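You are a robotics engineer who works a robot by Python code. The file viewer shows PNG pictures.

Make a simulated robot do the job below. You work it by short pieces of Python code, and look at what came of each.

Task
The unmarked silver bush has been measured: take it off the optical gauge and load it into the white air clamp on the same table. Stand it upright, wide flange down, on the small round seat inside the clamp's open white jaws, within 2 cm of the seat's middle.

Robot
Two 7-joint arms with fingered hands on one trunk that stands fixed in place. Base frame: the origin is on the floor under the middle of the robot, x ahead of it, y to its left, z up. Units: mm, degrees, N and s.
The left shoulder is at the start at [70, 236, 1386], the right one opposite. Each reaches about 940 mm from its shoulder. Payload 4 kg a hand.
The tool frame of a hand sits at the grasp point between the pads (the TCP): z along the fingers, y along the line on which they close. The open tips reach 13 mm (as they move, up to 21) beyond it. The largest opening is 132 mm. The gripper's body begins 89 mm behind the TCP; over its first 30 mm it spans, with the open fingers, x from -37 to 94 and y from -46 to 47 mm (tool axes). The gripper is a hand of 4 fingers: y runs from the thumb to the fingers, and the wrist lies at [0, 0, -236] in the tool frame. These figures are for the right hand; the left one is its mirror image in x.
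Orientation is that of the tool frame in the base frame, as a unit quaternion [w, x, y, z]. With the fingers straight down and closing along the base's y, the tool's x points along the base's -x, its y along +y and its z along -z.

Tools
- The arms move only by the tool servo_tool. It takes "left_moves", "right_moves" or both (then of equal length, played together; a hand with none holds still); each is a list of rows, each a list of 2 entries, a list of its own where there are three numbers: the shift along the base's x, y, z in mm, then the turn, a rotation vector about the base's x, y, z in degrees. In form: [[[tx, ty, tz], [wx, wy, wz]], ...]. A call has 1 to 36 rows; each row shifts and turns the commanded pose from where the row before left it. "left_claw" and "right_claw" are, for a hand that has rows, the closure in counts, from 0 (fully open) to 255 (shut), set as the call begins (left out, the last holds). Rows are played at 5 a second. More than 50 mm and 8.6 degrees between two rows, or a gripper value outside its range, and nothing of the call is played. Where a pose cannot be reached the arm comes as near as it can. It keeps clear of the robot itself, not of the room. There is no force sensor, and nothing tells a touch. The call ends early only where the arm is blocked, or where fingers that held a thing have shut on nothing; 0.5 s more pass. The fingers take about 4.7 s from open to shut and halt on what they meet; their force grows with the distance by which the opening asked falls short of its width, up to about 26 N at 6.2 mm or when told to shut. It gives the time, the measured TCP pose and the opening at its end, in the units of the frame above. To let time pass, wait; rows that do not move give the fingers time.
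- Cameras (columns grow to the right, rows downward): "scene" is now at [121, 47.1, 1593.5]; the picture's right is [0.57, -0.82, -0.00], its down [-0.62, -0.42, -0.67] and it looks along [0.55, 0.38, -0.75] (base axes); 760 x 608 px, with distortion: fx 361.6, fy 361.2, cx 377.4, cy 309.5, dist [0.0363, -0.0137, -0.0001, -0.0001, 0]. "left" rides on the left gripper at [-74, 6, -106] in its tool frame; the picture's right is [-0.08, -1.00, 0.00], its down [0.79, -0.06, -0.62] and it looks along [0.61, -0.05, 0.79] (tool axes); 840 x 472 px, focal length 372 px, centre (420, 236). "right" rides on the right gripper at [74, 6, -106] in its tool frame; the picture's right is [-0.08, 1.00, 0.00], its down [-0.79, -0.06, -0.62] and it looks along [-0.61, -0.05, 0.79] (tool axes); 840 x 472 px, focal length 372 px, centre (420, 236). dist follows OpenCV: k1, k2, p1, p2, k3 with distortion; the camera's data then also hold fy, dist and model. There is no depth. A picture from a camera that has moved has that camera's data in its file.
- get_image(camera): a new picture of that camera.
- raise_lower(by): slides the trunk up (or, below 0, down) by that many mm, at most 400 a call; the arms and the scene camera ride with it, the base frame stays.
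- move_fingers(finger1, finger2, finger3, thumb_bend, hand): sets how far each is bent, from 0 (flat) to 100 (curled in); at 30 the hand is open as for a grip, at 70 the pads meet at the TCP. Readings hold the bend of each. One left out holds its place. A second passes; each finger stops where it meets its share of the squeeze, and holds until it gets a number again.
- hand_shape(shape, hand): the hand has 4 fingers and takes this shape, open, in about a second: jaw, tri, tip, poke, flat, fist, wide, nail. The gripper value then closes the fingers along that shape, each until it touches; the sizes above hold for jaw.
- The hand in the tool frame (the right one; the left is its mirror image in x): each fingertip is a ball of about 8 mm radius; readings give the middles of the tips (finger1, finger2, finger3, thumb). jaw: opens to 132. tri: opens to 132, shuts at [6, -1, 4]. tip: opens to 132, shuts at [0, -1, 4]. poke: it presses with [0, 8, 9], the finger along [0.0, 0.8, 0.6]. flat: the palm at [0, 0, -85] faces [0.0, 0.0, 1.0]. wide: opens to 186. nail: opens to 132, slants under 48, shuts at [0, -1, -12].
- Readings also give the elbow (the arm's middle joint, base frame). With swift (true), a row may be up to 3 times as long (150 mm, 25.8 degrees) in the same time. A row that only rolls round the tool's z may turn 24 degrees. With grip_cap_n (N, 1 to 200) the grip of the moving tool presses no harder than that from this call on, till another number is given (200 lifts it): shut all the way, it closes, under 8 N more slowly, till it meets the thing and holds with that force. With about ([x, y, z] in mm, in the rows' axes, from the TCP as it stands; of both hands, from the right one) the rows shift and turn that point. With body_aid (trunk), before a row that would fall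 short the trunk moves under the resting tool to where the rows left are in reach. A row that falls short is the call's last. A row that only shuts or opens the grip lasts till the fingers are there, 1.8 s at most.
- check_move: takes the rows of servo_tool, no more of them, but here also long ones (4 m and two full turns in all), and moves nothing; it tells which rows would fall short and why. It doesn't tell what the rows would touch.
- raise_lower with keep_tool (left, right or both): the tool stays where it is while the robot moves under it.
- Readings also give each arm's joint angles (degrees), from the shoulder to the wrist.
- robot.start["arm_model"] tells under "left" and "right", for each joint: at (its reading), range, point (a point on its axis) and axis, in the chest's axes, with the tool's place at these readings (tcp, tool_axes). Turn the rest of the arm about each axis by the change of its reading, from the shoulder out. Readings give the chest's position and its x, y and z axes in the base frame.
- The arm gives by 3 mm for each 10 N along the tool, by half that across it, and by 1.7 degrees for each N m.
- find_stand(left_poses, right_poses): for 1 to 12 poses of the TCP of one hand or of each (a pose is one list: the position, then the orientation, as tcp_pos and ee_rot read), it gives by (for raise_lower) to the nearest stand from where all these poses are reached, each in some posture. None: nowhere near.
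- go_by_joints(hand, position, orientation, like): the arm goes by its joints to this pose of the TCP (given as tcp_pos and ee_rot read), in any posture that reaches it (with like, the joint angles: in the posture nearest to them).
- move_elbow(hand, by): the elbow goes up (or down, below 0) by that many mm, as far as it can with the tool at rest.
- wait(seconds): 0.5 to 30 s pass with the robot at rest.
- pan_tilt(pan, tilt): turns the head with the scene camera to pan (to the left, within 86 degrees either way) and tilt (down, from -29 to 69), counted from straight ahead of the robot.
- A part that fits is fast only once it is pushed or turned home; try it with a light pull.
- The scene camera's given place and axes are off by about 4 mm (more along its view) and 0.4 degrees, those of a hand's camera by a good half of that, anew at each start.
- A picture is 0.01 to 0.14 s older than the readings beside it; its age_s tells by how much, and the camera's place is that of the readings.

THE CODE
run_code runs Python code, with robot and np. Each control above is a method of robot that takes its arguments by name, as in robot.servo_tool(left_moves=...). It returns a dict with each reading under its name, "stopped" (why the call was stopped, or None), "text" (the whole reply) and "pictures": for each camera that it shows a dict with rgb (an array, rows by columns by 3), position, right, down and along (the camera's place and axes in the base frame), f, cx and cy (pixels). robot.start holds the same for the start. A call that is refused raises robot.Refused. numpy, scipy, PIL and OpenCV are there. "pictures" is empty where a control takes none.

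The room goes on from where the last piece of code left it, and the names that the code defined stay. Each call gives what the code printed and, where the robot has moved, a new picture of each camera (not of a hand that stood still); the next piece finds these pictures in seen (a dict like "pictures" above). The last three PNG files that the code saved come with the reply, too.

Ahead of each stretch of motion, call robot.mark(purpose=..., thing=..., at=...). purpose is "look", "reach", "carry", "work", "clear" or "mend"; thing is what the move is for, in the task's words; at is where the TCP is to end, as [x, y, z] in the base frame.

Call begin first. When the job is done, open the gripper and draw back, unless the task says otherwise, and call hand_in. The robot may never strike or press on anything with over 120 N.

Request:
begin()

```text
The code runs in /workdir/runs/start0.
clock: 0.0
left_tcp_pos: [449.4, 491.5, 1370.9]
left_ee_rot: [0.0, 0.001, 1.0, 0.0]
left_grip_width: 131.8
left_shape: jaw
left_bend: [30.0, 30.0, 30.0, 30.0]
left_fingertips: [[-23.1, 74.7, 5.3], [0.2, 73.7, 4.8], [23.7, 74.2, 4.7], [-0.8, -75.6, 4.0]]
left_joint angles: [141.5, -5.5, 104.1, 89.2, 83.7, 51.1, -80.0]
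left_elbow: [291.5, 234.3, 1653.0]
right_tcp_pos: [483.6, 40.4, 1329.0]
right_ee_rot: [-0.001, 0.001, 1.0, 0.0]
right_grip_width: 131.7
right_shape: jaw
right_bend: [30.0, 30.0, 30.0, 30.0]
right_fingertips: [[22.2, 74.2, 5.5], [-0.3, 73.8, 4.5], [-23.0, 74.2, 5.1], [-0.5, -75.5, 3.3]]
right_joint angles: [134.0, 1.6, -104.3, 83.3, -83.7, 45.0, 78.5]
right_elbow: [328.2, -214.4, 1619.6]
trunk travel left (down, up): [-865.0, 75.0]
chest position: [4.8, 1.3, 1384.8]
chest axes: [[1.0, -0.0002, -0.0034], [0.0002, 1.0, -0.0013], [0.0034, 0.0013, 1.0]]
head pan, tilt: [34.5, 48.1]
at 0 s; pictures: scene, right, left
```

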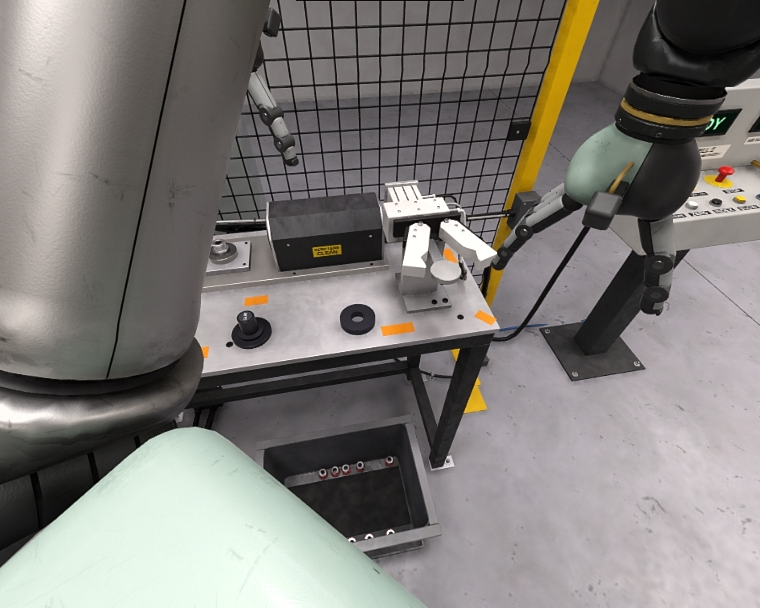

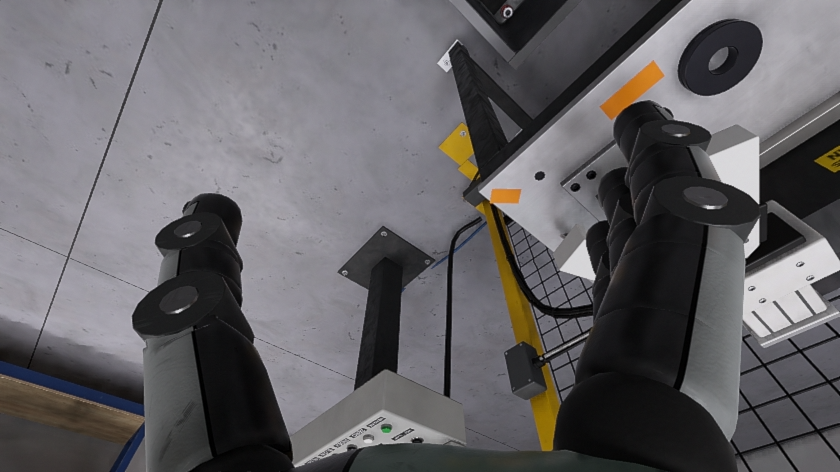

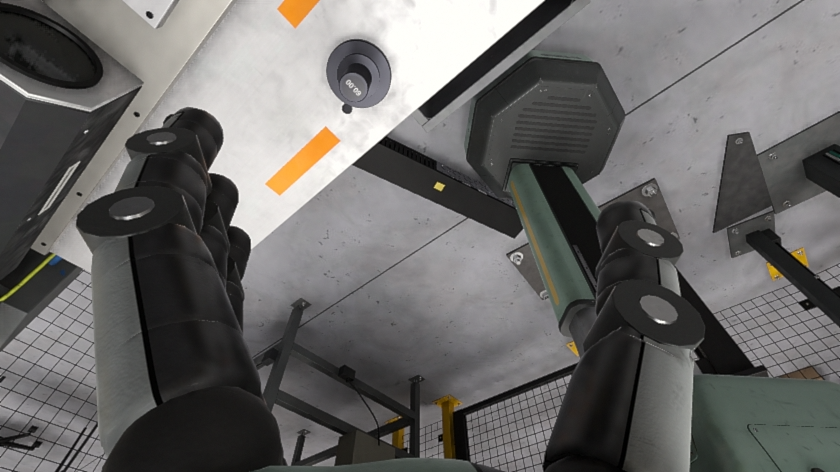

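```python
from PIL import Image
import cv2, os
S=robot.start
print(S.keys())
for k,p in S['pictures'].items():
    print(k,{a:(b if a!='rgb' else b.shape) for a,b in p.items()})
print(S['arm_model'])
print(os.getcwd(), os.listdir('.'))
def crop(p,box,s,name):
    im=Image.fromarray(p['rgb']).crop(box)
    im=im.resize((int(im.width*s),int(im.height*s)),Image.LANCZOS); im.save(name)
sc=S['pictures']['scene']
crop(sc,(180,180,400,380),5,'a.png')
crop(sc,(360,170,520,340),6,'b.png')
```

```text
dict_keys(['stopped', 'text', 'clock', 'left_tcp_pos', 'left_ee_rot', 'left_grip_width', 'left_shape', 'left_bend', 'left_fingertips', 'left_joint angles', 'left_elbow', 'right_tcp_pos', 'right_ee_rot', 'right_grip_width', 'right_shape', 'right_bend', 'right_fingertips', 'right_joint angles', 'right_elbow', 'trunk travel left (down, up)', 'chest position', 'chest axes', 'head pan, tilt', 'pictures', 'arm_model'])
scene {'position': array([ 121. ,   47.1, 1593.5]), 'right': array([ 0.5665, -0.824 , -0.0009]), 'down': array([-0.6153, -0.4224, -0.6656]), 'along': array([ 0.5481,  0.3776, -0.7463]), 'f': 361.6, 'cx': 377.4, 'cy': 309.5, 'fy': 361.2, 'dist': array([ 0.0363, -0.0137, -0.0001, -0.0001,  0.    ]), 'model': 'radial', 'age_s': 0.054, 'rgb': (608, 760, 3)}
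right {'position': array([ 411.1,   46.5, 1436.3]), 'right': array([7.80e-02, 9.97e-01, 3.00e-04]), 'down': array([ 0.7846, -0.0616,  0.6169]), 'along': array([ 0.6151, -0.0478, -0.7871]), 'f': 372.5, 'cx': 420.0, 'cy': 236.0, 'age_s': 0.034, 'rgb': (472, 840, 3)}
left {'position': array([ 522.8,  496.9, 1476.3]), 'right': array([ 7.73e-02, -9.97e-01, -1.00e-04]), 'down': array([-0.7841, -0.0608,  0.6176]), 'along': array([-0.6158, -0.0477, -0.7865]), 'f': 372.5, 'cx': 420.0, 'cy': 236.0, 'age_s': 0.026, 'rgb': (472, 840, 3)}
{'left': {'at': [141.47, -5.49, 104.07, 89.19, 83.7, 51.12, -80.01], 'range': [[-66.0, 170.0], [-23.0, 147.0], [-147.0, 147.0], [2.0, 144.0], [-84.0, 84.0], [-115.0, 115.0], [-172.0, 172.0]], 'point': [[65.3, 160.5, 0.7], [65.3, 233.7, 0.8], [129.6, 223.7, 82.2], [287.5, 230.5, 269.6], [378.8, 497.2, 275.7], [439.2, 486.6, 226.8], [439.5, 486.7, 171.8]], 'axis': [[0.0, -1.0, -0.0013], [-0.7844, -0.0008, 0.6202], [-0.6174, 0.0966, -0.7807], [-0.7465, 0.2411, 0.6201], [-0.6138, 0.1103, -0.7817], [0.1735, 0.9848, 0.0027], [-0.0057, -0.0018, 1.0]], 'slides': [False, False, False, False, False, False, False], 'tcp': [440.6, 487.1, -9.5], 'tool_axes': [[-1.0, 0.0, -0.0057], [0.0, 1.0, 0.0018], [0.0057, 0.0018, -1.0]]}, 'right': {'at': [134.05, 1.59, -104.32, 83.25, -83.69, 45.0, 78.51], 'range': [[-66.0, 170.0], [-23.0, 147.0], [-147.0, 147.0], [2.0, 144.0], [-84.0, 84.0], [-115.0, 115.0], [-172.0, 172.0]], 'point': [[65.3, -164.0, 0.3], [65.3, -237.3, 0.2], [139.9, -240.3, 72.9], [320.1, -216.9, 237.5], [418.7, 47.3, 239.0], [473.4, 36.3, 183.8], [473.7, 36.4, 128.8]], 'axis': [[0.0, -1.0, -0.0013], [0.6977, 0.0009, -0.7164], [0.7162, -0.0287, 0.6974], [-0.671, 0.2464, 0.6993], [0.6887, -0.1423, 0.711], [0.1992, 0.9799, 0.0031], [0.006, 0.002, -1.0]], 'slides':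 [False, False, False, False, False, False, False], 'tcp': [474.8, 36.8, -52.5], 'tool_axes': [[-1.0, 0.0001, -0.006], [0.0001, 1.0, 0.002], [0.006, 0.002, -1.0]]}}
/workdir/runs/start0 ['now.json', '.link', '.new', '.mark', '.shown', 'printed.txt', 'pics']
at 0 s; pictures: a.png, b.png
```

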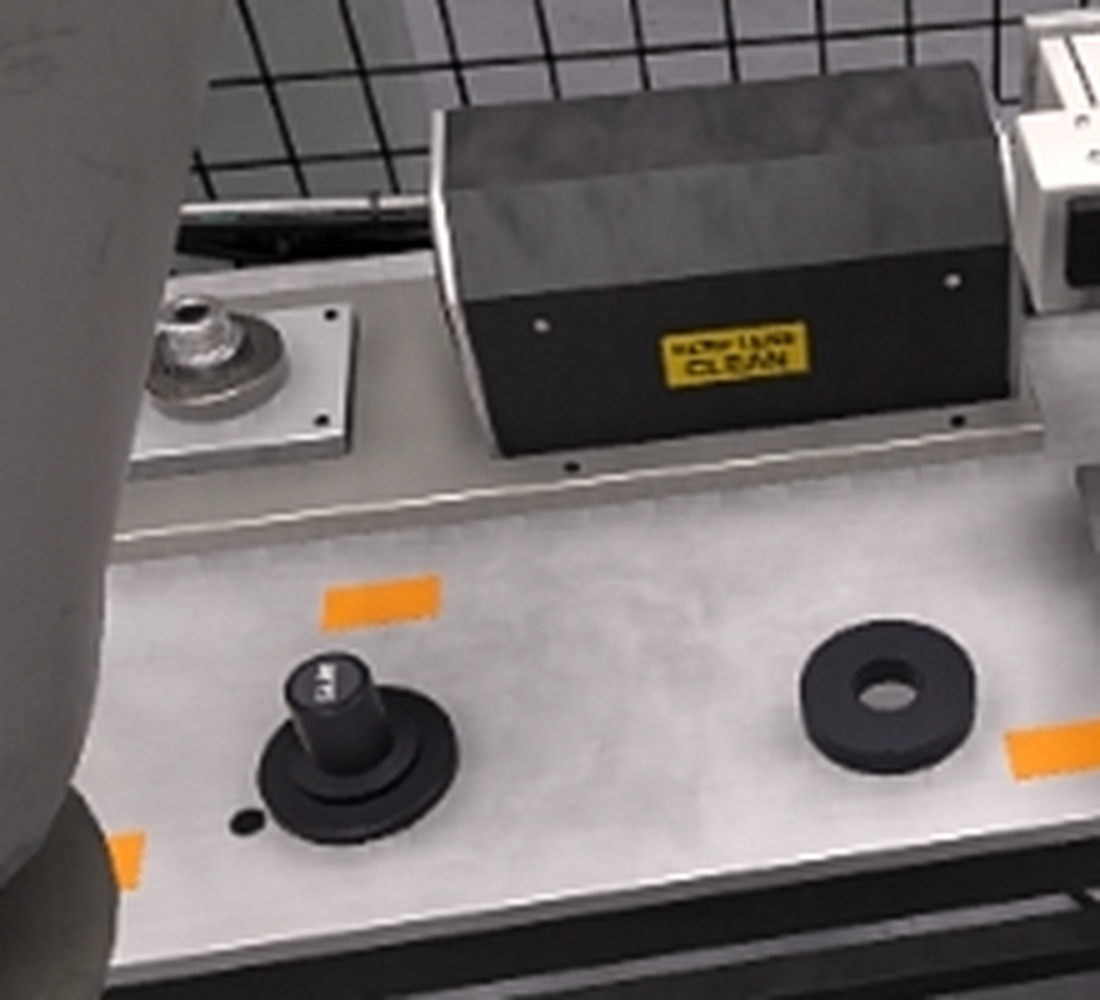

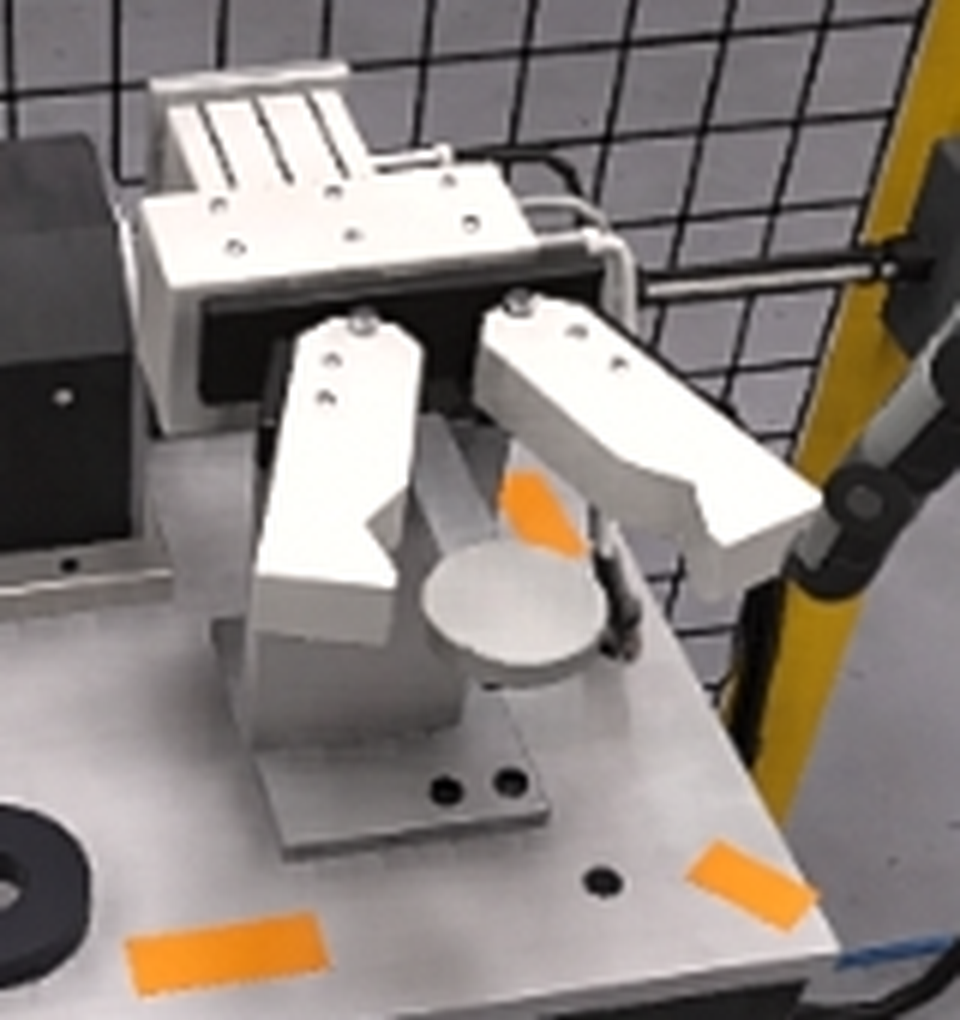

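```python
def ray(p,u,v):
    if 'dist' in p and p['dist'] is not None:
        K=np.array([[p['f'],0,p['cx']],[0,p.get('fy',p['f']),p['cy']],[0,0,1]])
        x,y=cv2.undistortPoints(np.array([[[u,v]]],float),K,np.array(p['dist']))[0,0]
    else:
        x,y=(u-p['cx'])/p['f'],(v-p['cy'])/p['f']
    d=x*np.array(p['right'])+y*np.array(p['down'])+np.array(p['along'])
    return np.array(p['position'],float),d/np.linalg.norm(d)
def proj(p,X):
    X=np.atleast_2d(np.array(X,float))-p['position']
    c=np.stack([X@p['right'],X@p['down'],X@p['along']],1)
    K=np.array([[p['f'],0,p['cx']],[0,p.get('fy',p['f']),p['cy']],[0,0,1]])
    d=np.array(p['dist']) if 'dist' in p else np.zeros(5)
    return cv2.projectPoints(c,np.zeros(3),np.zeros(3),K,d)[0][:,0]
def tri(*rs):
    A=np.zeros((3,3));b=np.zeros(3)
    for o,d in rs:
        M=np.eye(3)-np.outer(d,d);A+=M;b+=M@o
    X=np.linalg.solve(A,b)
    return X.round(1),[round(float(np.linalg.norm(np.cross(X-o,d))),1) for o,d in rs]
def onz(p,u,v,z):
    o,d=ray(p,u,v);return o+d*(z-o[2])/d[2]
L0=S['pictures']['left'];R0=S['pictures']['right']
print('hole L',tri(ray(sc,229.0,344),ray(L0,347,108)))
print('master top',tri(ray(sc,245.2,316.3),ray(L0,353,87)))
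print('hole R',tri(ray(sc,460,316.6),ray(R0,539.5,175.5)))
print('corner',tri(ray(sc,499.5,328),ray(R0,478,188)))
print('ring',tri(ray(sc,357.2,316),ray(R0,723,56)))
crop(R0,(460,0,840,380),3,'a.png')
crop(L0,(0,0,420,300),3,'b.png')
```

```text
hole L (array([329.2, 587.5, 943.4]), [0.9, 0.9])
master top (array([ 378.1,  568.3, 1003.2]), [0.0, 0.0])
hole R (array([704.2, 207. , 928.2]), [1.0, 1.0])
corner (array([711.5, 112.7, 941.7]), [0.3, 0.3])
ring (array([542.2, 393.8, 961.3]), [0.1, 0.1])
at 0 s; pictures: a.png, b.png
```

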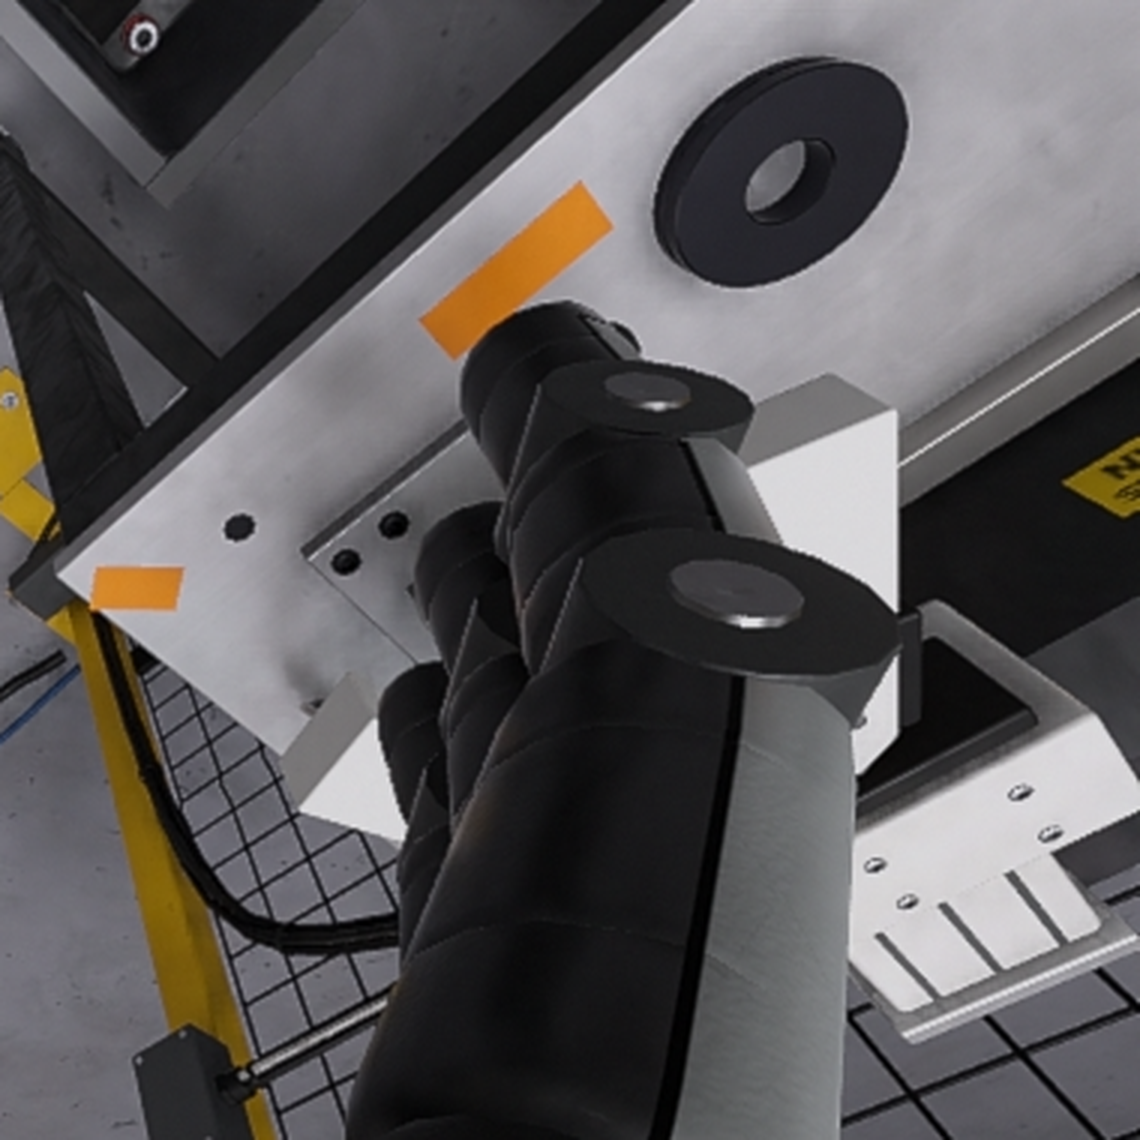

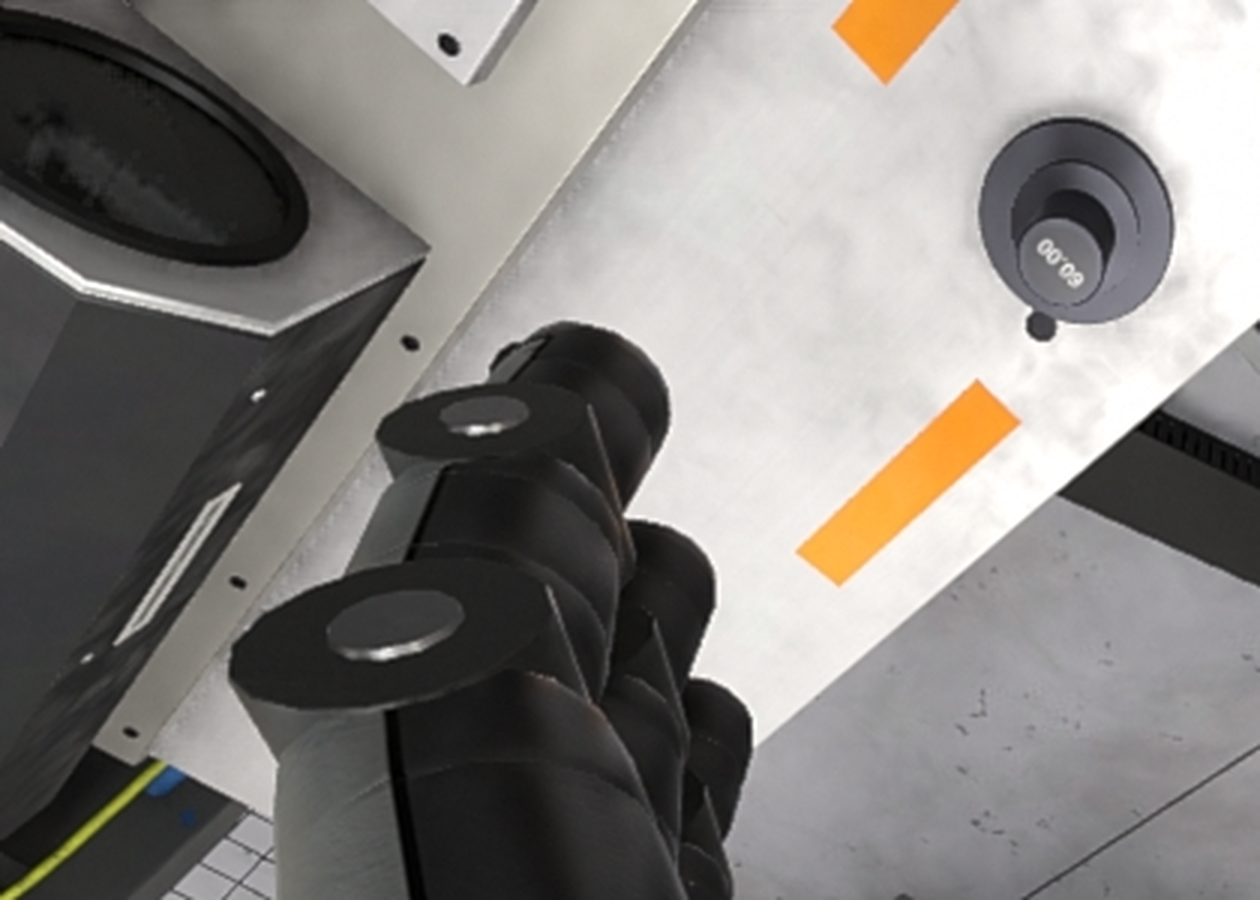

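```python
A=lambda x,y:(180+(x+.5)/5-.5,180+(y+.5)/5-.5)
B=lambda x,y:(360+(x+.5)/6-.5,170+(y+.5)/6-.5)
RR=lambda x,y:(460+(x+.5)/3-.5,(y+.5)/3-.5)
LL=lambda x,y:((x+.5)/3-.5,(y+.5)/3-.5)
for n,a,b in [('holeR',(603,882),(239,527)),('corner',(839,950),(55,572)),('tape',(125,941),(581,181)),('tape2',(140,996),(581,181)),('bolt1',(510,782),(345,561)),('bolt2',(446,791),(394,525)),
  ('jawL outer top',(257,568),(897,409)),('jawL outer bot',(250,632),(831,374)),('jawR outer top',(823,497),(298,809)),('jawR inner top',(722,545),(375,708)),('body screw',(235,246),(1020,792)),('screw2',(219,205),(1050,833)),('screw3',(352,235),(875,864))]:
    print(n,tri(ray(sc,*B(*a)),ray(R0,*RR(*b))))
print('tapeL',tri(ray(sc,*A(322,632)),ray(L0,*LL(887,85))),tri(ray(sc,*A(324,591)),ray(L0,*LL(832,28))))
print('tapeL2',tri(ray(sc,*A(145,832)),ray(L0,*LL(978,379))),tri(ray(sc,*A(137,888)),ray(L0,*LL(1021,422))))
for z in (955,960,970,980,1000,1020):
    print(z,'plate holes',onz(sc,*A(321,420),z).round(),onz(sc,*A(331,315),z).round(),onz(L0,*LL(449,44),z).round(),'bush top',onz(sc,*A(188,313),z).round(),'flange',onz(sc,*A(215,360),z).round())
z=960
print('right head', onz(sc,*A(497,458),z),onz(sc,*A(1015,397),z),'left head',onz(L0,*LL(430,250),z))
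print('base holes',onz(sc,*A(572,467),z),onz(sc,*A(958,421),z),onz(L0,*LL(410,343),z),onz(L0,*LL(238,582),z),onz(L0,*LL(131,732),z))
for z in (1020,1040,1060,1080,1100):
    print(z,'seat',onz(sc,*B(513,603),z).round(),np.linalg.norm(onz(sc,*B(422,603),z)-onz(sc,*B(605,603),z)).round(),'head top',onz(sc,*A(440,112),z).round(),onz(sc,*A(436,192),z).round(),onz(sc,*A(460,303),z).round())
```

```text
holeR (array([703.3, 206.5, 929.4]), [0.9, 0.9])
corner (array([724. , 114.4, 928.1]), [0.2, 0.2])
tape (array([544.3, 324.8, 958. ]), [8.6, 8.6])
tape2 (array([546.5, 326. , 935.4]), [1.7, 1.7])
bolt1 (array([719.7, 258.5, 942.4]), [0.8, 0.8])
bolt2 (array([699.1, 277.6, 944.4]), [1.3, 1.3])
jawL outer top (array([ 539.3,  282.7, 1177.4]), [1.3, 1.3])
jawL outer bot (array([ 541. ,  284.9, 1150.6]), [1.8, 1.8])
jawR outer top (array([ 671.4,  162.3, 1169. ]), [0.7, 0.7])
jawR inner top (array([ 625.6,  176.2, 1175.5]), [0.5, 0.5])
body screw (array([ 661.7,  367.7, 1187.9]), [1.4, 1.4])
screw2 (array([ 679.1,  385.1, 1188.4]), [1.7, 1.7])
screw3 (array([ 691.2,  340. , 1186.7]), [1.6, 1.6])
tapeL (array([426. , 648.5, 942.6]), [0.9, 0.9]) (array([445.2, 668.3, 942.9]), [0.9, 0.9])
tapeL2 (array([300.3, 619.8, 943.7]), [0.6, 0.6]) (array([279.3, 599.8, 942.6]), [0.1, 0.1])
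955 plate holes [524. 755. 955.] [588. 819. 955.] [430. 819. 955.] bush top [544. 886. 955.] flange [525. 840. 955.]
960 plate holes [521. 750. 960.] [585. 813. 960.] [431. 816. 960.] bush top [541. 879. 960.] flange [522. 834. 960.]
970 plate holes [514. 738. 970.] [577. 801. 970.] [433. 810. 970.] bush top [534. 866. 970.] flange [516. 822. 970.]
980 plate holes [508. 727. 980.] [570. 789. 980.] [434. 804. 980.] bush top [528. 853. 980.] flange [509. 809. 980.]
1000 plate holes [ 496.  705. 1000.] [ 556.  764. 1000.] [ 438.  791. 1000.] bush top [ 514.  827. 1000.] flange [ 497.  784. 1000.]
1020 plate holes [ 483.  683. 1020.] [ 541.  740. 1020.] [ 442.  779. 1020.] bush top [ 501.  800. 1020.] flange [ 484.  760. 1020.]
right head [551.76152634 652.55855742 960.        ] [743.71686585 458.98086445 960.        ] left head [348.4547588  853.64282071 960.        ]
base holes [568.63163711 616.03553355 960.        ] [710.55573667 472.98473895 960.        ] [304.5929131  878.86436578 960.        ] [ 162.69468617 1022.42369335  960.        ] [  48.93171651 1136.99726931  960.        ]
1020 seat [ 735.  277. 1020.] 71.0 head top [ 705.  832. 1020.] [ 647.  776. 1020.] [ 585.  694. 1020.]
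1040 seat [ 713.  269. 1040.] 69.0 head top [ 685.  804. 1040.] [ 629.  750. 1040.] [ 569.  672. 1040.]
1060 seat [ 692.  261. 1060.] 66.0 head top [ 664.  777. 1060.] [ 611.  725. 1060.] [ 553.  649. 1060.]
1080 seat [ 670.  253. 1080.] 64.0 head top [ 644.  750. 1080.] [ 592.  699. 1080.] [ 536.  627. 1080.]
1100 seat [ 649.  245. 1100.] 61.0 head top [ 623.  722. 1100.] [ 574.  674. 1100.] [ 520.  604. 1100.]
at 0 s; pictures: none, as the robot has not moved
```

```python
from scipy.spatial.transform import Rotation as Rot
def avg(cam,n=6):
    ps=[robot.get_image(camera=cam)['pictures'][cam] for _ in range(n)]
    p=dict(ps[-1]);p['rgb']=np.mean([q['rgb'].astype(float) for q in ps],0).round().astype(np.uint8);return p
sc1=avg('scene')
crop(sc1,(200,230,260,280),16,'a.png')
crop(sc1,(395,210,505,300),10,'b.png')
U=np.array([1,-1,0])/2**.5;V=np.array([1,1,0])/2**.5
uv=lambda X:np.array([np.dot(X,U),np.dot(X,V),X[2]]).round(1)
for n,a in [('pivL',(362,325)),('pivR',(518,306)),('L outer',(257,568)),('L inner tip',(392,587)),('L notch',(367,525)),('L notch back',(408,487)),('L back',(422,350)),('R outer',(823,497)),('R inner tip',(722,545)),('R notch',(693,487)),('R notch back',(622,462)),('R back',(483,342))]:
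    print(n,uv(onz(sc,*B(*a),1180)))
for z in (1110,1120,1130,1140,1150): print(uv(onz(sc,*B(513,603),z)))
R_down=Rot.from_quat([0,1,0,0])
def ori(yaw,tilt): return Rot.from_euler('z',yaw,degrees=True)*Rot.from_euler('y',-tilt,degrees=True)*R_down
def q(R): x=R.as_quat();return [float(x[3]),float(x[0]),float(x[1]),float(x[2])]
def RofQ(w): return Rot.from_quat([w[1],w[2],w[3],w[0]])
for t in (0,10,15,20,25,30,40):
    r=robot.find_stand(left_poses=[[505,803,1005]+q(ori(45,t)),[505,803,1130]+q(ori(45,t)),[610,230,1185]+q(ori(20,t)),[610,230,1270]+q(ori(20,t))])
    print(t,r['text'])
```

```text
pivL [ 240.6  685.6 1180. ]
pivR [ 293.1  686.2 1180. ]
L outer [ 180.5  576.5 1180. ]
L inner tip [ 216.4  561.5 1180. ]
L notch [ 216.4  589.1 1180. ]
L notch back [ 232.9  603.7 1180. ]
L back [ 255.9  668.9 1180. ]
R outer [ 351.9  576.3 1180. ]
R inner tip [ 314.8  561.4 1180. ]
R notch [ 316.   587.9 1180. ]
R notch back [ 299.3  603.1 1180. ]
R back [ 276.2  669.4 1180. ]
[ 281.2  621.4 1110. ]
[ 276.5  611.  1120. ]
[ 271.8  600.6 1130. ]
[ 267.   590.2 1140. ]
[ 262.3  579.8 1150. ]
0 by: None
10 by: None
15 by: -100.0
20 by: -100.0
25 by: -100.0
30 by: -100.0
40 by: -100.0
at 0 s; pictures: scene, a.png, b.png
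```

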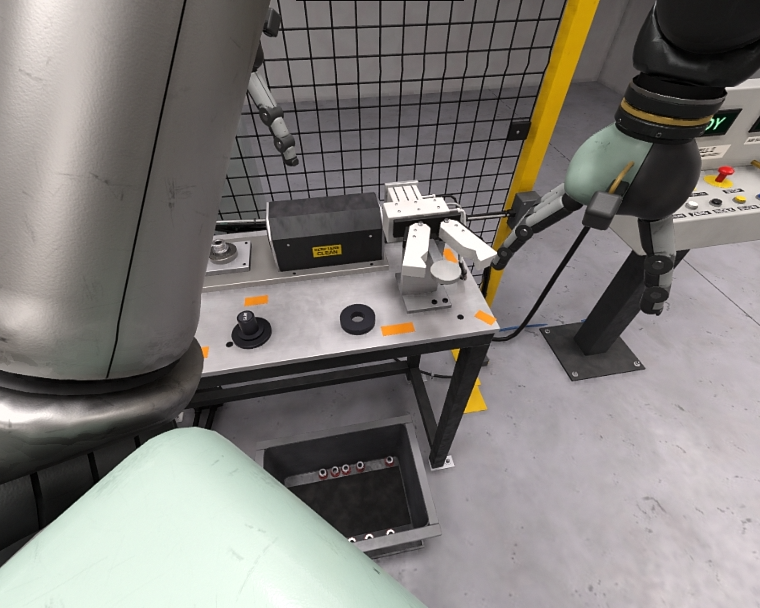

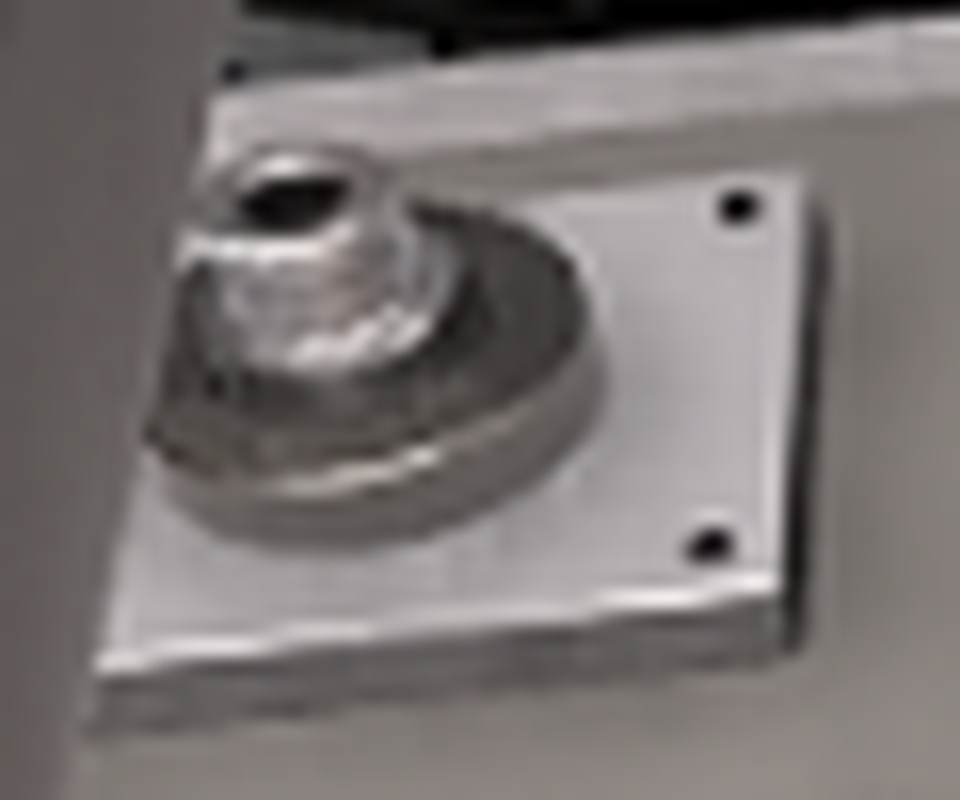

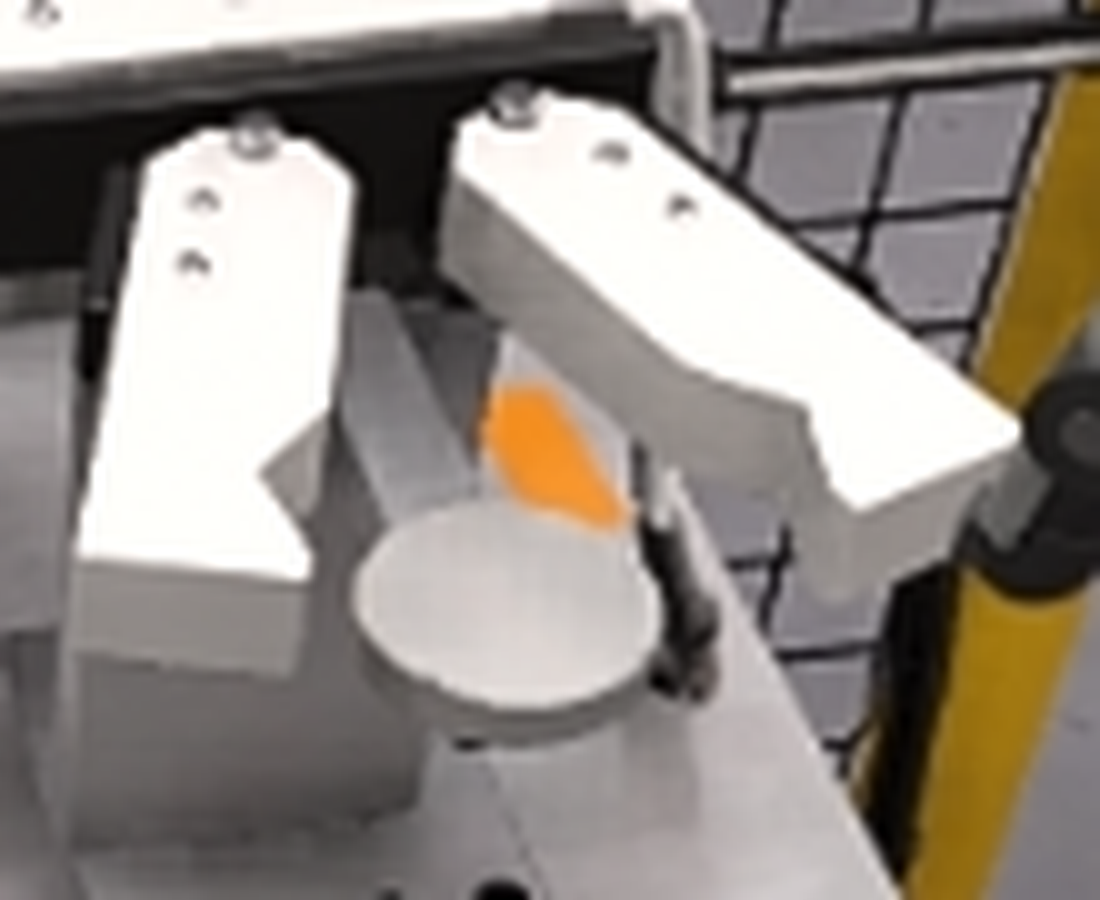

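```python
from scipy.optimize import least_squares
M=S['arm_model']['left']
def fk(j):
    R=np.eye(3);t=np.zeros(3);pts=[]
    for i in range(7):
        p=np.array(M['point'][i]);a=np.array(M['axis'][i]);a=a/np.linalg.norm(a)
        pts.append(R@p+t)
        Ri=Rot.from_rotvec(a*np.radians(j[i]-M['at'][i])).as_matrix()
        t=t+R@(p-Ri@p);R=R@Ri
    return R@np.array(M['tcp'])+t,R@np.array(M['tool_axes']).T,np.array(pts)
CA=np.array(S['chest axes']).T;CP=np.array(S['chest position'])
lo,hi=np.array(M['range']).T
def ik(P,R,dz,j0):
    def f(j):
        p,r,_=fk(j)
        return np.r_[CA@p+CP+[0,0,dz]-P,300*(Rot.from_matrix(CA@r)*R.inv()).as_rotvec(),0.02*(j-j0)]
    s=least_squares(f,np.clip(j0,lo+.1,hi-.1),bounds=(lo,hi));return s.x,np.linalg.norm(s.fun[:6])
j0=np.array(M['at'])
for dz in (-100,-150,-200):
  for t in (15,18,22):
    j,e=ik(np.array([505,803,1005]),ori(45,t),dz,j0);print(dz,t,'pick',j.round(),round(e,1),(fk(j)[2][3]+CP+[0,0,dz]).round())
    for yaw in (45,90,135):
        j2,e=ik(np.array([600,223,1175]),ori(yaw,t),dz,j0);print('    place',yaw,j2.round(),round(e,1),(fk(j2)[2][3]+CP+[0,0,dz]).round())
for t in (12,15,18,22):
  for yaw in (90,115,135):
    r=robot.find_stand(left_poses=[[505,803,1005]+q(ori(45,t)),[490,780,1130]+q(ori(45,t)),[600,223,1175]+q(ori(yaw,t)),[600,223,1260]+q(ori(yaw,t))])
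    print(t,yaw,r['text'])
```

```text
-100 15 pick [113.  43. 130.  45.  45.  37. -60.] 0.0 [ 298.  488. 1362.]
    place 45 [143. -23. 147.  88.  49.  46. -17.] 40.9 [ 287.  115. 1531.]
    place 90 [137. -23. 147.  76.  56.  60.  39.] 23.9 [ 311.  115. 1507.]
    place 135 [131. -17. 147.  64.  75.  67. 103.] 0.1 [ 343.  152. 1486.]
-100 18 pick [113.  39. 125.  51.  46.  29. -60.] 0.0 [ 309.  475. 1370.]
    place 45 [143. -23. 147.  88.  48.  45. -18.] 52.6 [ 286.  115. 1531.]
    place 90 [136. -23. 147.  73.  56.  63.  41.] 31.3 [ 316.  115. 1501.]
    place 135 [127. -15. 147.  57.  84.  71. 113.] 1.8 [ 357.  163. 1470.]
-100 22 pick [114.  36. 122.  58.  45.  21. -61.] 0.0 [ 320.  460. 1378.]
    place 45 [143. -23. 147.  89.  45.  44. -20.] 68.1 [ 285.  115. 1533.]
    place 90 [133. -23. 147.  69.  57.  67.  44.] 40.6 [ 325.  115. 1492.]
    place 135 [126. -16. 147.  57.  84.  73. 114.] 11.8 [ 358.  156. 1466.]
-150 15 pick [120.  42. 127.  46.  46.  42. -60.] 0.0 [ 290.  484. 1341.]
    place 45 [147. -23. 147.  85.  53.  51. -13.] 30.7 [ 269.  115. 1496.]
    place 90 [141. -23. 147.  75.  60.  63.  43.] 11.4 [ 294.  115. 1475.]
    place 135 [133. -15. 147.  61.  84.  70. 111.] 12.0 [ 334.  163. 1452.]
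-150 18 pick [120.  38. 122.  52.  47.  34. -60.] 0.0 [ 301.  471. 1349.]
    place 45 [147. -23. 147.  85.  51.  51. -15.] 42.6 [ 268.  115. 1496.]
    place 90 [140. -23. 147.  72.  60.  66.  45.] 18.4 [ 300.  115. 1469.]
    place 135 [133. -16. 147.  60.  84.  72. 111.] 19.2 [ 335.  158. 1449.]
-150 22 pick [119.  34. 118.  58.  47.  25. -61.] 0.0 [ 313.  454. 1357.]
    place 45 [147. -23. 147.  85.  49.  50. -17.] 58.4 [ 268.  115. 1497.]
    place 90 [131. -23. 137.  57.  84.  66.  67.] 27.0 [ 332.  119. 1435.]
    place 135 [132. -17. 147.  61.  84.  74. 112.] 28.7 [ 337.  152. 1444.]
-200 15 pick [126.  41. 126.  45.  46.  48. -61.] 0.0 [ 279.  483. 1314.]
    place 45 [151. -23. 147.  82.  56.  56.  -9.] 17.4 [ 252.  115. 1458.]
    place 90 [144. -22. 147.  71.  66.  68.  49.] 0.0 [ 282.  122. 1438.]
    place 135 [139. -15. 147.  63.  84.  71. 109.] 31.9 [ 312.  160. 1425.]
-200 18 pick [125.  38. 120.  50.  48.  39. -60.] 0.0 [ 289.  469. 1323.]
    place 45 [151. -23. 147.  82.  55.  56. -10.] 29.4 [ 252.  115. 1458.]
    place 90 [144. -23. 147.  71.  65.  69.  48.] 2.4 [ 282.  115. 1435.]
    place 135 [138. -16. 147.  63.  84.  73. 109.] 38.8 [ 314.  155. 1422.]
-200 22 pick [125.  34. 116.  57.  49.  30. -61.] 0.0 [ 302.  451. 1332.]
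    place 45 [151. -23. 147.  81.  52.  56. -12.] 45.4 [ 252.  115. 1458.]
    place 90 [137. -23. 139.  59.  84.  69.  66.] 9.6 [ 310.  118. 1410.]
    place 135 [138. -17. 147.  63.  84.  75. 110.] 47.9 [ 316.  149. 1418.]
12 90 by: -100.0
12 115 by: None
12 135 by: None
15 90 by: 0.0
15 115 by: 0.0
15 135 by: 0.0
18 90 by: 0.0
18 115 by: 0.0
18 135 by: 0.0
22 90 by: None
22 115 by: None
22 135 by: None
at 0 s; pictures: scene
```

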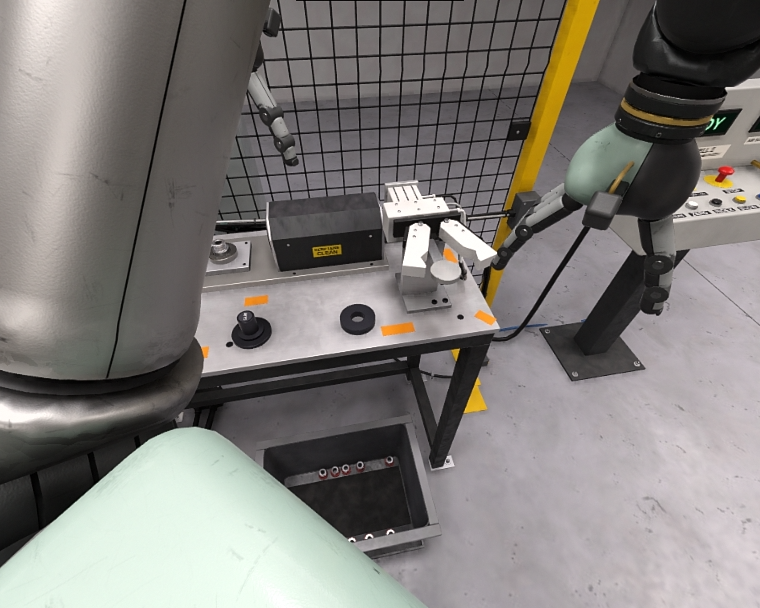

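```python
def rows_between(wps,n=1):
    out=[]
    for (p0,r0),(p1,r1) in zip(wps[:-1],wps[1:]):
        d=(np.array(p1,float)-p0)/n;w=(r1*r0.inv()).as_rotvec(degrees=True)/n
        out+=[[d.tolist(),w.tolist()]]*n
    return out
P0=np.array(S['left_tcp_pos']);R0t=RofQ(S['left_ee_rot'])
first=True
for t in (15,18,22):
  for yaw in (-45,0,45,90,115,135):
    w=[(P0,R0t),([485,780,1130],ori(45,t)),([505,803,1000],ori(45,t)),([495,790,1130],ori(45,t)),([540,550,1260],ori((45+yaw)/2,t)),([600,223,1260],ori(yaw,t)),([600,223,1172],ori(yaw,t))]
    r=robot.check_move(left_moves=rows_between(w,2))
    if first: print(r.keys());first=False
    print(t,yaw,r['text'][:600].replace('\n',' | '))
```

```text
dict_keys(['stopped', 'text', 'left hand would fall short', 'left fingertips at the last pose, as now bent (base frame)', 'pictures'])
15 -45 left hand would fall short: row 10, 11, 12 (row 10: the arm would meet the robot's body; short by 83.0 mm and 12.0 degrees; another posture of the arm reaches the last pose; with body_aid the robot looks for a place from which the rows are in reach) | left fingertips at the last pose, as now bent (base frame): [[668.0, 256.0, 1174.0], [652.0, 272.0, 1168.0], [636.0, 288.0, 1162.0], [546.0, 166.0, 1169.0]]
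15 0 left hand would fall short: row 10, 11, 12 (row 10: the arm would meet the robot's body; short by 104.0 mm and 7.0 degrees; another posture of the arm reaches the last pose; with body_aid the robot looks for a place from which the rows are in reach) | left fingertips at the last pose, as now bent (base frame): [[622.0, 295.0, 1174.0], [600.0, 295.0, 1168.0], [578.0, 294.0, 1162.0], [600.0, 145.0, 1169.0]]
15 45 left hand would fall short: row 10, 11, 12 (row 10: the arm would meet the robot's body; short by 147.0 mm and 0.0 degrees; another posture of the arm reaches the last pose; with body_aid the robot looks for a place from which the rows are in reach) | left fingertips at the last pose, as now bent (base frame): [[563.0, 289.0, 1174.0], [547.0, 274.0, 1168.0], [532.0, 258.0, 1162.0], [653.0, 168.0, 1169.0]]
15 90 left hand would fall short: row 10, 11, 12 (row 10: the arm would meet the robot's body; short by 161.0 mm and 11.0 degrees; another posture of the arm reaches the last pose; with body_aid the robot looks for a place from which the rows are in reach) | left fingertips at the last pose, as now bent (base frame): [[525.0, 244.0, 1174.0], [525.0, 222.0, 1168.0], [525.0, 199.0, 1162.0], [675.0, 222.0, 1169.0]]
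15 115 left hand would fall short: row 10, 11, 12 (row 10: the arm would meet the robot's body; short by 148.0 mm and 16.0 degrees; another posture of the arm reaches the last pose; with body_aid the robot looks for a place from which the rows are in reach) | left fingertips at the last pose, as now bent (base frame): [[522.0, 210.0, 1174.0], [531.0, 190.0, 1168.0], [541.0, 170.0, 1162.0], [667.0, 254.0, 1169.0]]
15 135 left hand would fall short: row 10, 11, 12 (row 10: the arm would meet the robot's body; short by 106.0 mm and 14.0 degrees; another posture of the arm reaches the last pose; with body_aid the robot looks for a place from which the rows are in reach) | left fingertips at the last pose, as now bent (base frame): [[530.0, 185.0, 1174.0], [546.0, 169.0, 1168.0], [562.0, 153.0, 1162.0], [652.0, 275.0, 1169.0]]
18 -45 left hand would fall short: row 10, 11, 12 (row 10: the arm would meet the robot's body; short by 10.0 mm and 1.0 degrees; another posture of the arm reaches the last pose; with body_aid the robot looks for a place from which the rows are in reach) | left fingertips at the last pose, as now bent (base frame): [[668.0, 256.0, 1176.0], [652.0, 272.0, 1168.0], [637.0, 287.0, 1161.0], [546.0, 166.0, 1169.0]]
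18 0 left hand would fall short: row 10, 11, 12 (row 10: the arm would meet the robot's body; short by 106.0 mm and 7.0 degrees; another posture of the arm reaches the last pose; with body_aid the robot looks for a place from which the rows are in reach) | left fingertips at the last pose, as now bent (base frame): [[622.0, 295.0, 1176.0], [600.0, 295.0, 1168.0], [578.0, 294.0, 1161.0], [600.0, 145.0, 1169.0]]
18 45 left hand would fall short: row 10, 11, 12 (row 10: the arm would meet the robot's body; short by 162.0 mm and 0.0 degrees; another posture of the arm reaches the last pose; with body_aid the robot looks for a place from which the rows are in reach) | left fingertips at the last pose, as now bent (base frame): [[563.0, 289.0, 1176.0], [548.0, 274.0, 1168.0], [532.0, 258.0, 1161.0], [654.0, 168.0, 1169.0]]
18 90 left hand would fall short: row 9, 10, 11, 12 (row 9: the arm would meet the robot's body; short by 20.0 mm and 1.0 degrees; another posture of the arm reaches the last pose; with body_aid the robot looks for a place from which the rows are in reach) | left fingertips at the last pose, as now bent (base frame): [[525.0, 244.0, 1176.0], [525.0, 222.0, 1168.0], [525.0, 200.0, 1161.0], [675.0, 222.0, 1169.0]]
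18 115 left hand would fall short: row 9, 10, 11, 12 (row 9: the arm would meet the robot's body; short by 8.0 mm and 1.0 degrees; another posture of the arm reaches the last pose; with body_aid the robot looks for a place from which the rows are in reach) | left fingertips at the last pose, as now bent (base frame): [[522.0, 210.0, 1176.0], [531.0, 191.0, 1168.0], [541.0, 171.0, 1161.0], [667.0, 254.0, 1169.0]]
18 135 left hand would fall short: row 10, 11, 12 (row 10: the arm would meet the robot's body; short by 132.0 mm and 18.0 degrees; another posture of the arm reaches the last pose; with body_aid the robot looks for a place from which the rows are in reach) | left fingertips at the last pose, as now bent (base frame): [[530.0, 185.0, 1176.0], [546.0, 169.0, 1168.0], [561.0, 154.0, 1161.0], [652.0, 275.0, 1169.0]]
22 -45 left hand would fall short: row 11, 12 (row 11: the arm would meet the robot's body; short by 28.0 mm and 0.0 degrees; another posture of the arm reaches the last pose; with body_aid the robot looks for a place from which the rows are in reach) | left fingertips at the last pose, as now bent (base frame): [[668.0, 257.0, 1177.0], [652.0, 272.0, 1169.0], [637.0, 287.0, 1160.0], [546.0, 166.0, 1170.0]]
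22 0 left hand would fall short: row 10, 11, 12 (row 10: the arm would meet the robot's body; short by 114.0 mm and 8.0 degrees; another posture of the arm reaches the last pose; with body_aid the robot looks for a place from which the rows are in reach) | left fingertips at the last pose, as now bent (base frame): [[622.0, 295.0, 1177.0], [601.0, 295.0, 1169.0], [579.0, 294.0, 1160.0], [601.0, 145.0, 1170.0]]
22 45 left hand would fall short: row 9, 10, 11, 12 (row 9: the arm would meet the robot's body; short by 18.0 mm and 0.0 degrees; the last pose is in reach with the trunk moved by -50.0 mm; with body_aid the robot looks for a place from which the rows are in reach) | left fingertips at the last pose, as now bent (base frame): [[563.0, 289.0, 1177.0], [548.0, 274.0, 1169.0], [533.0, 259.0, 1160.0], [654.0, 168.0, 1170.0]]
22 90 left hand would fall short: row 9, 10, 11, 12 (row 9: the arm would meet the robot's body; short by 43.0 mm and 3.0 degrees; another posture of the arm reaches the last pose; with body_aid the robot looks for a place from which the rows are in reach) | left fingertips at the last pose, as now bent (base frame): [[525.0, 244.0, 1177.0], [525.0, 222.0, 1169.0], [525.0, 201.0, 1160.0], [675.0, 222.0, 1170.0]]
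22 115 left hand would fall short: row 9, 10, 11, 12 (row 9: the arm would meet the robot's body; short by 38.0 mm and 4.0 degrees; another posture of the arm reaches the last pose; with body_aid the robot looks for a place from which the rows are in reach) | left fingertips at the last pose, as now bent (base frame): [[522.0, 210.0, 1177.0], [531.0, 191.0, 1169.0], [540.0, 172.0, 1160.0], [667.0, 254.0, 1170.0]]
22 135 left hand would fall short: row 9, 10, 11, 12 (row 9: the arm would meet the robot's body; short by 4.0 mm and 1.0 degrees; the last pose is in reach with the trunk moved by -50.0 mm; with body_aid the robot looks for a place from which the rows are in reach) | left fingertips at the last pose, as now bent (base frame): [[530.0, 184.0, 1177.0], [545.0, 169.0, 1169.0], [560.0, 154.0, 1160.0], [651.0, 275.0, 1170.0]]
at 0 s; pictures: scene
```

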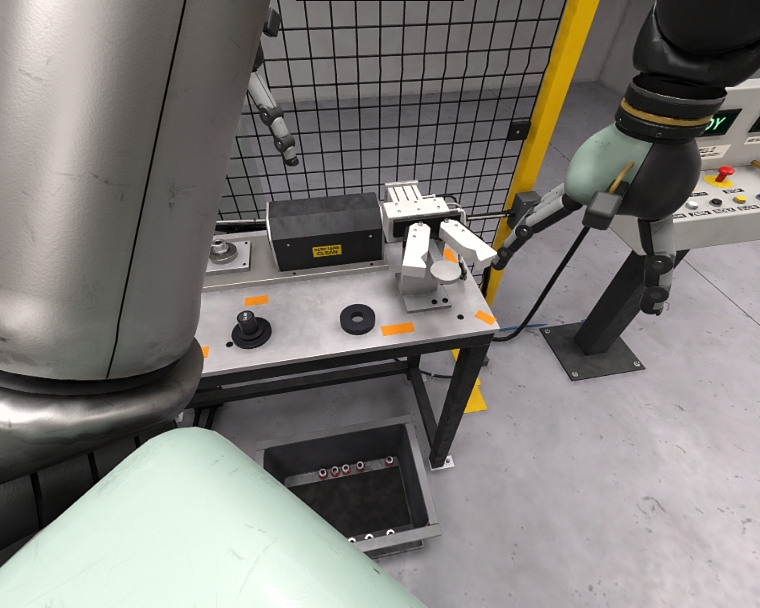

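```python
SH=np.array([65.3,233.7,0.8])
def swivel(j):
    _,_,pts=fk(j);e=pts[3]-SH;w=pts[5]-SH;w/=np.linalg.norm(w)
    up=np.array([0,0,1.])-w*w[2];up/=np.linalg.norm(up);left=np.cross(up,w)
    return np.degrees(np.arctan2(e@left,e@up))
def iks(P,R,dz,j0,sw):
    def f(j):
        p,r,_=fk(j)
        return np.r_[CA@p+CP+[0,0,dz]-P,300*(Rot.from_matrix(CA@r)*R.inv()).as_rotvec(),((swivel(j)-sw+180)%360-180)]
    s=least_squares(f,np.clip(j0,lo+.1,hi-.1),bounds=(lo,hi),max_nfev=30);return s.x,np.linalg.norm(s.fun)
import time
rng=np.random.default_rng(0)
def fam(P,R,dz,sws=range(-90,211,30)):
    for sw in sws:
        sol=[]
        for seed in ([110,40,120,50,45,30,-60],[90,60,-100,50,-60,30,80],[50,40,0,50,0,-70,0],[90,60,-100,50,-60,30,-80]):
            j,e=iks(np.array(P,float),R,dz,np.array(seed,float),sw)
            if e<1 and not any(np.abs(j-s).max()<3 for s in sol): sol.append(j)
        for j in sol: print('  sw',sw,j.round(),'elbow',(fk(j)[2][3]+CP+[0,0,dz]).round())
t0=time.time()
print('now',swivel(j0))
print('pregrasp');fam([485,780,1130],ori(45,18),0)
print('pick');fam([505,803,1000],ori(45,18),0)
for yaw in (-45,45,90,135):
    print('place',yaw);fam([600,223,1172],ori(yaw,18),0,range(0,181,20))
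print(time.time()-t0)
```

```text
now -38.68857806228653
pregrasp
  sw -60 [ 99.  30.  93.  53.  75.  -0. -40.] elbow [ 351.  437. 1432.]
  sw -30 [118.  33. 118.  64.  48.  24. -62.] elbow [ 321.  445. 1505.]
  sw 0 [137.  42. 142.  70.   5.  35. -96.] elbow [ 253.  483. 1549.]
  sw 60 [ 126.   75. -135.   55.  -71.    5. -155.] elbow [ 174.  564. 1435.]
  sw 180 [  42.   44.   21.   60.   59. -106.   35.] elbow [ 254.  485. 1227.]
  sw 180 [  53.   45.   53.   47.  -84. -106.  150.] elbow [ 264.  498. 1264.]
  sw 180 [  39.   42.   29.   66.   40. -105.   50.] elbow [ 248.  477. 1209.]
pick
  sw -90 [ 68.  38.  65.  25.  65. -44.   3.] elbow [ 314.  470. 1303.]
  sw -60 [ 75.  40.  82.  22.  66. -25.  -8.] elbow [ 308.  483. 1327.]
  sw -30 [ 93.  42. 128.  39.  50.  18. -49.] elbow [ 312.  486. 1380.]
  sw 30 [ 101.   65. -145.   44.  -42.   24. -140.] elbow [ 235.  542. 1391.]
  sw 60 [ 64.  63. -48.  22. -66. -19. 172.] elbow [ 239.  534. 1327.]
  sw 90 [ 52.  61. -15.  24. -65. -40. 160.] elbow [ 226.  536. 1303.]
  sw 120 [ 43.  57.  12.  30. -61. -57. 149.] elbow [ 218.  530. 1272.]
  sw 150 [ 37.  49.  33.  39. -50. -72. 132.] elbow [ 219.  510. 1230.]
  sw 180 [ 35.  38.  44.  51.  -9. -83.  88.] elbow [ 241.  465. 1187.]
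  sw 210 [ 49.  35.  42.  41.  46. -75.  35.] elbow [ 291.  452. 1225.]
place -45
  sw 60 [ 122.   45. -122.  101.  -59.   17. -168.] elbow [ 303.  462. 1512.]
place 45
  sw 40 [ 127.   23. -131.   98.  -69.   14.  -67.] elbow [ 344.  348. 1569.]
place 90
  sw 20 [ 128.    7. -145.   84.  -65.   36.  -27.] elbow [ 357.  259. 1582.]
place 135
14.67220401763916
at 0 s; pictures: none, as the robot has not moved
```

```python
C16=lambda x,y:(200+(x+.5)/16-.5,230+(y+.5)/16-.5)
for zp in (968,974):
    b=onz(sc1,*C16(383,402),zp);print('base',b.round(1),uv(b))
    for n,px in (('flange top',(367,342)),('top',(290,203))):
        print(n,tri(ray(sc1,*C16(*px)),(b,np.array([0,0,1.]))))
def orif(yaw,tilt): return ori(yaw,tilt)*Rot.from_euler('z',180,degrees=True)
for t in (18,22,26,30):
  for yaw in (-45,-60,-75):
    w=[(P0,R0t),([465,640,1280],ori(105,0)),([485,780,1130],orif(30,t)),([505,803,1000],orif(30,t)),([495,790,1130],orif(30,t)),([540,550,1250],orif((30+yaw)/2,t)),([600,223,1240],orif(yaw,t)),([600,223,1172],orif(yaw,t))]
    r=robot.check_move(left_moves=rows_between(w,2))
    print(t,yaw,r['text'].split('\n')[0][:200])
```

```text
base [509.9 812.2 968. ] [-213.8  934.9  968. ]
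flange top (array([510.5, 811.9, 980.2]), [0.6, 0.6])
top (array([ 509.3,  812.5, 1009.6]), [0.7, 0.7])
base [506.2 804.9 974. ] [-211.2  927.1  974. ]
flange top (array([506.7, 804.6, 986.1]), [0.6, 0.6])
top (array([ 505.5,  805.2, 1015.2]), [0.7, 0.7])
18 -45 left hand would fall short: row 12, 13, 14 (row 12: the arm would meet the robot's body; short by 15.0 mm and 2.0 degrees; another posture of the arm reaches the last pose; with body_aid the robot loo
18 -60 every row is in reach
18 -75 every row is in reach
22 -45 left hand would fall short: row 12, 13, 14 (row 12: the arm would meet the robot's body; short by 7.0 mm and 1.0 degrees; another posture of the arm reaches the last pose; with body_aid the robot look
22 -60 every row is in reach
22 -75 every row is in reach
26 -45 every row is in reach
26 -60 every row is in reach
26 -75 every row is in reach
30 -45 every row is in reach
30 -60 every row is in reach
30 -75 every row is in reach
at 0 s; pictures: scene
```

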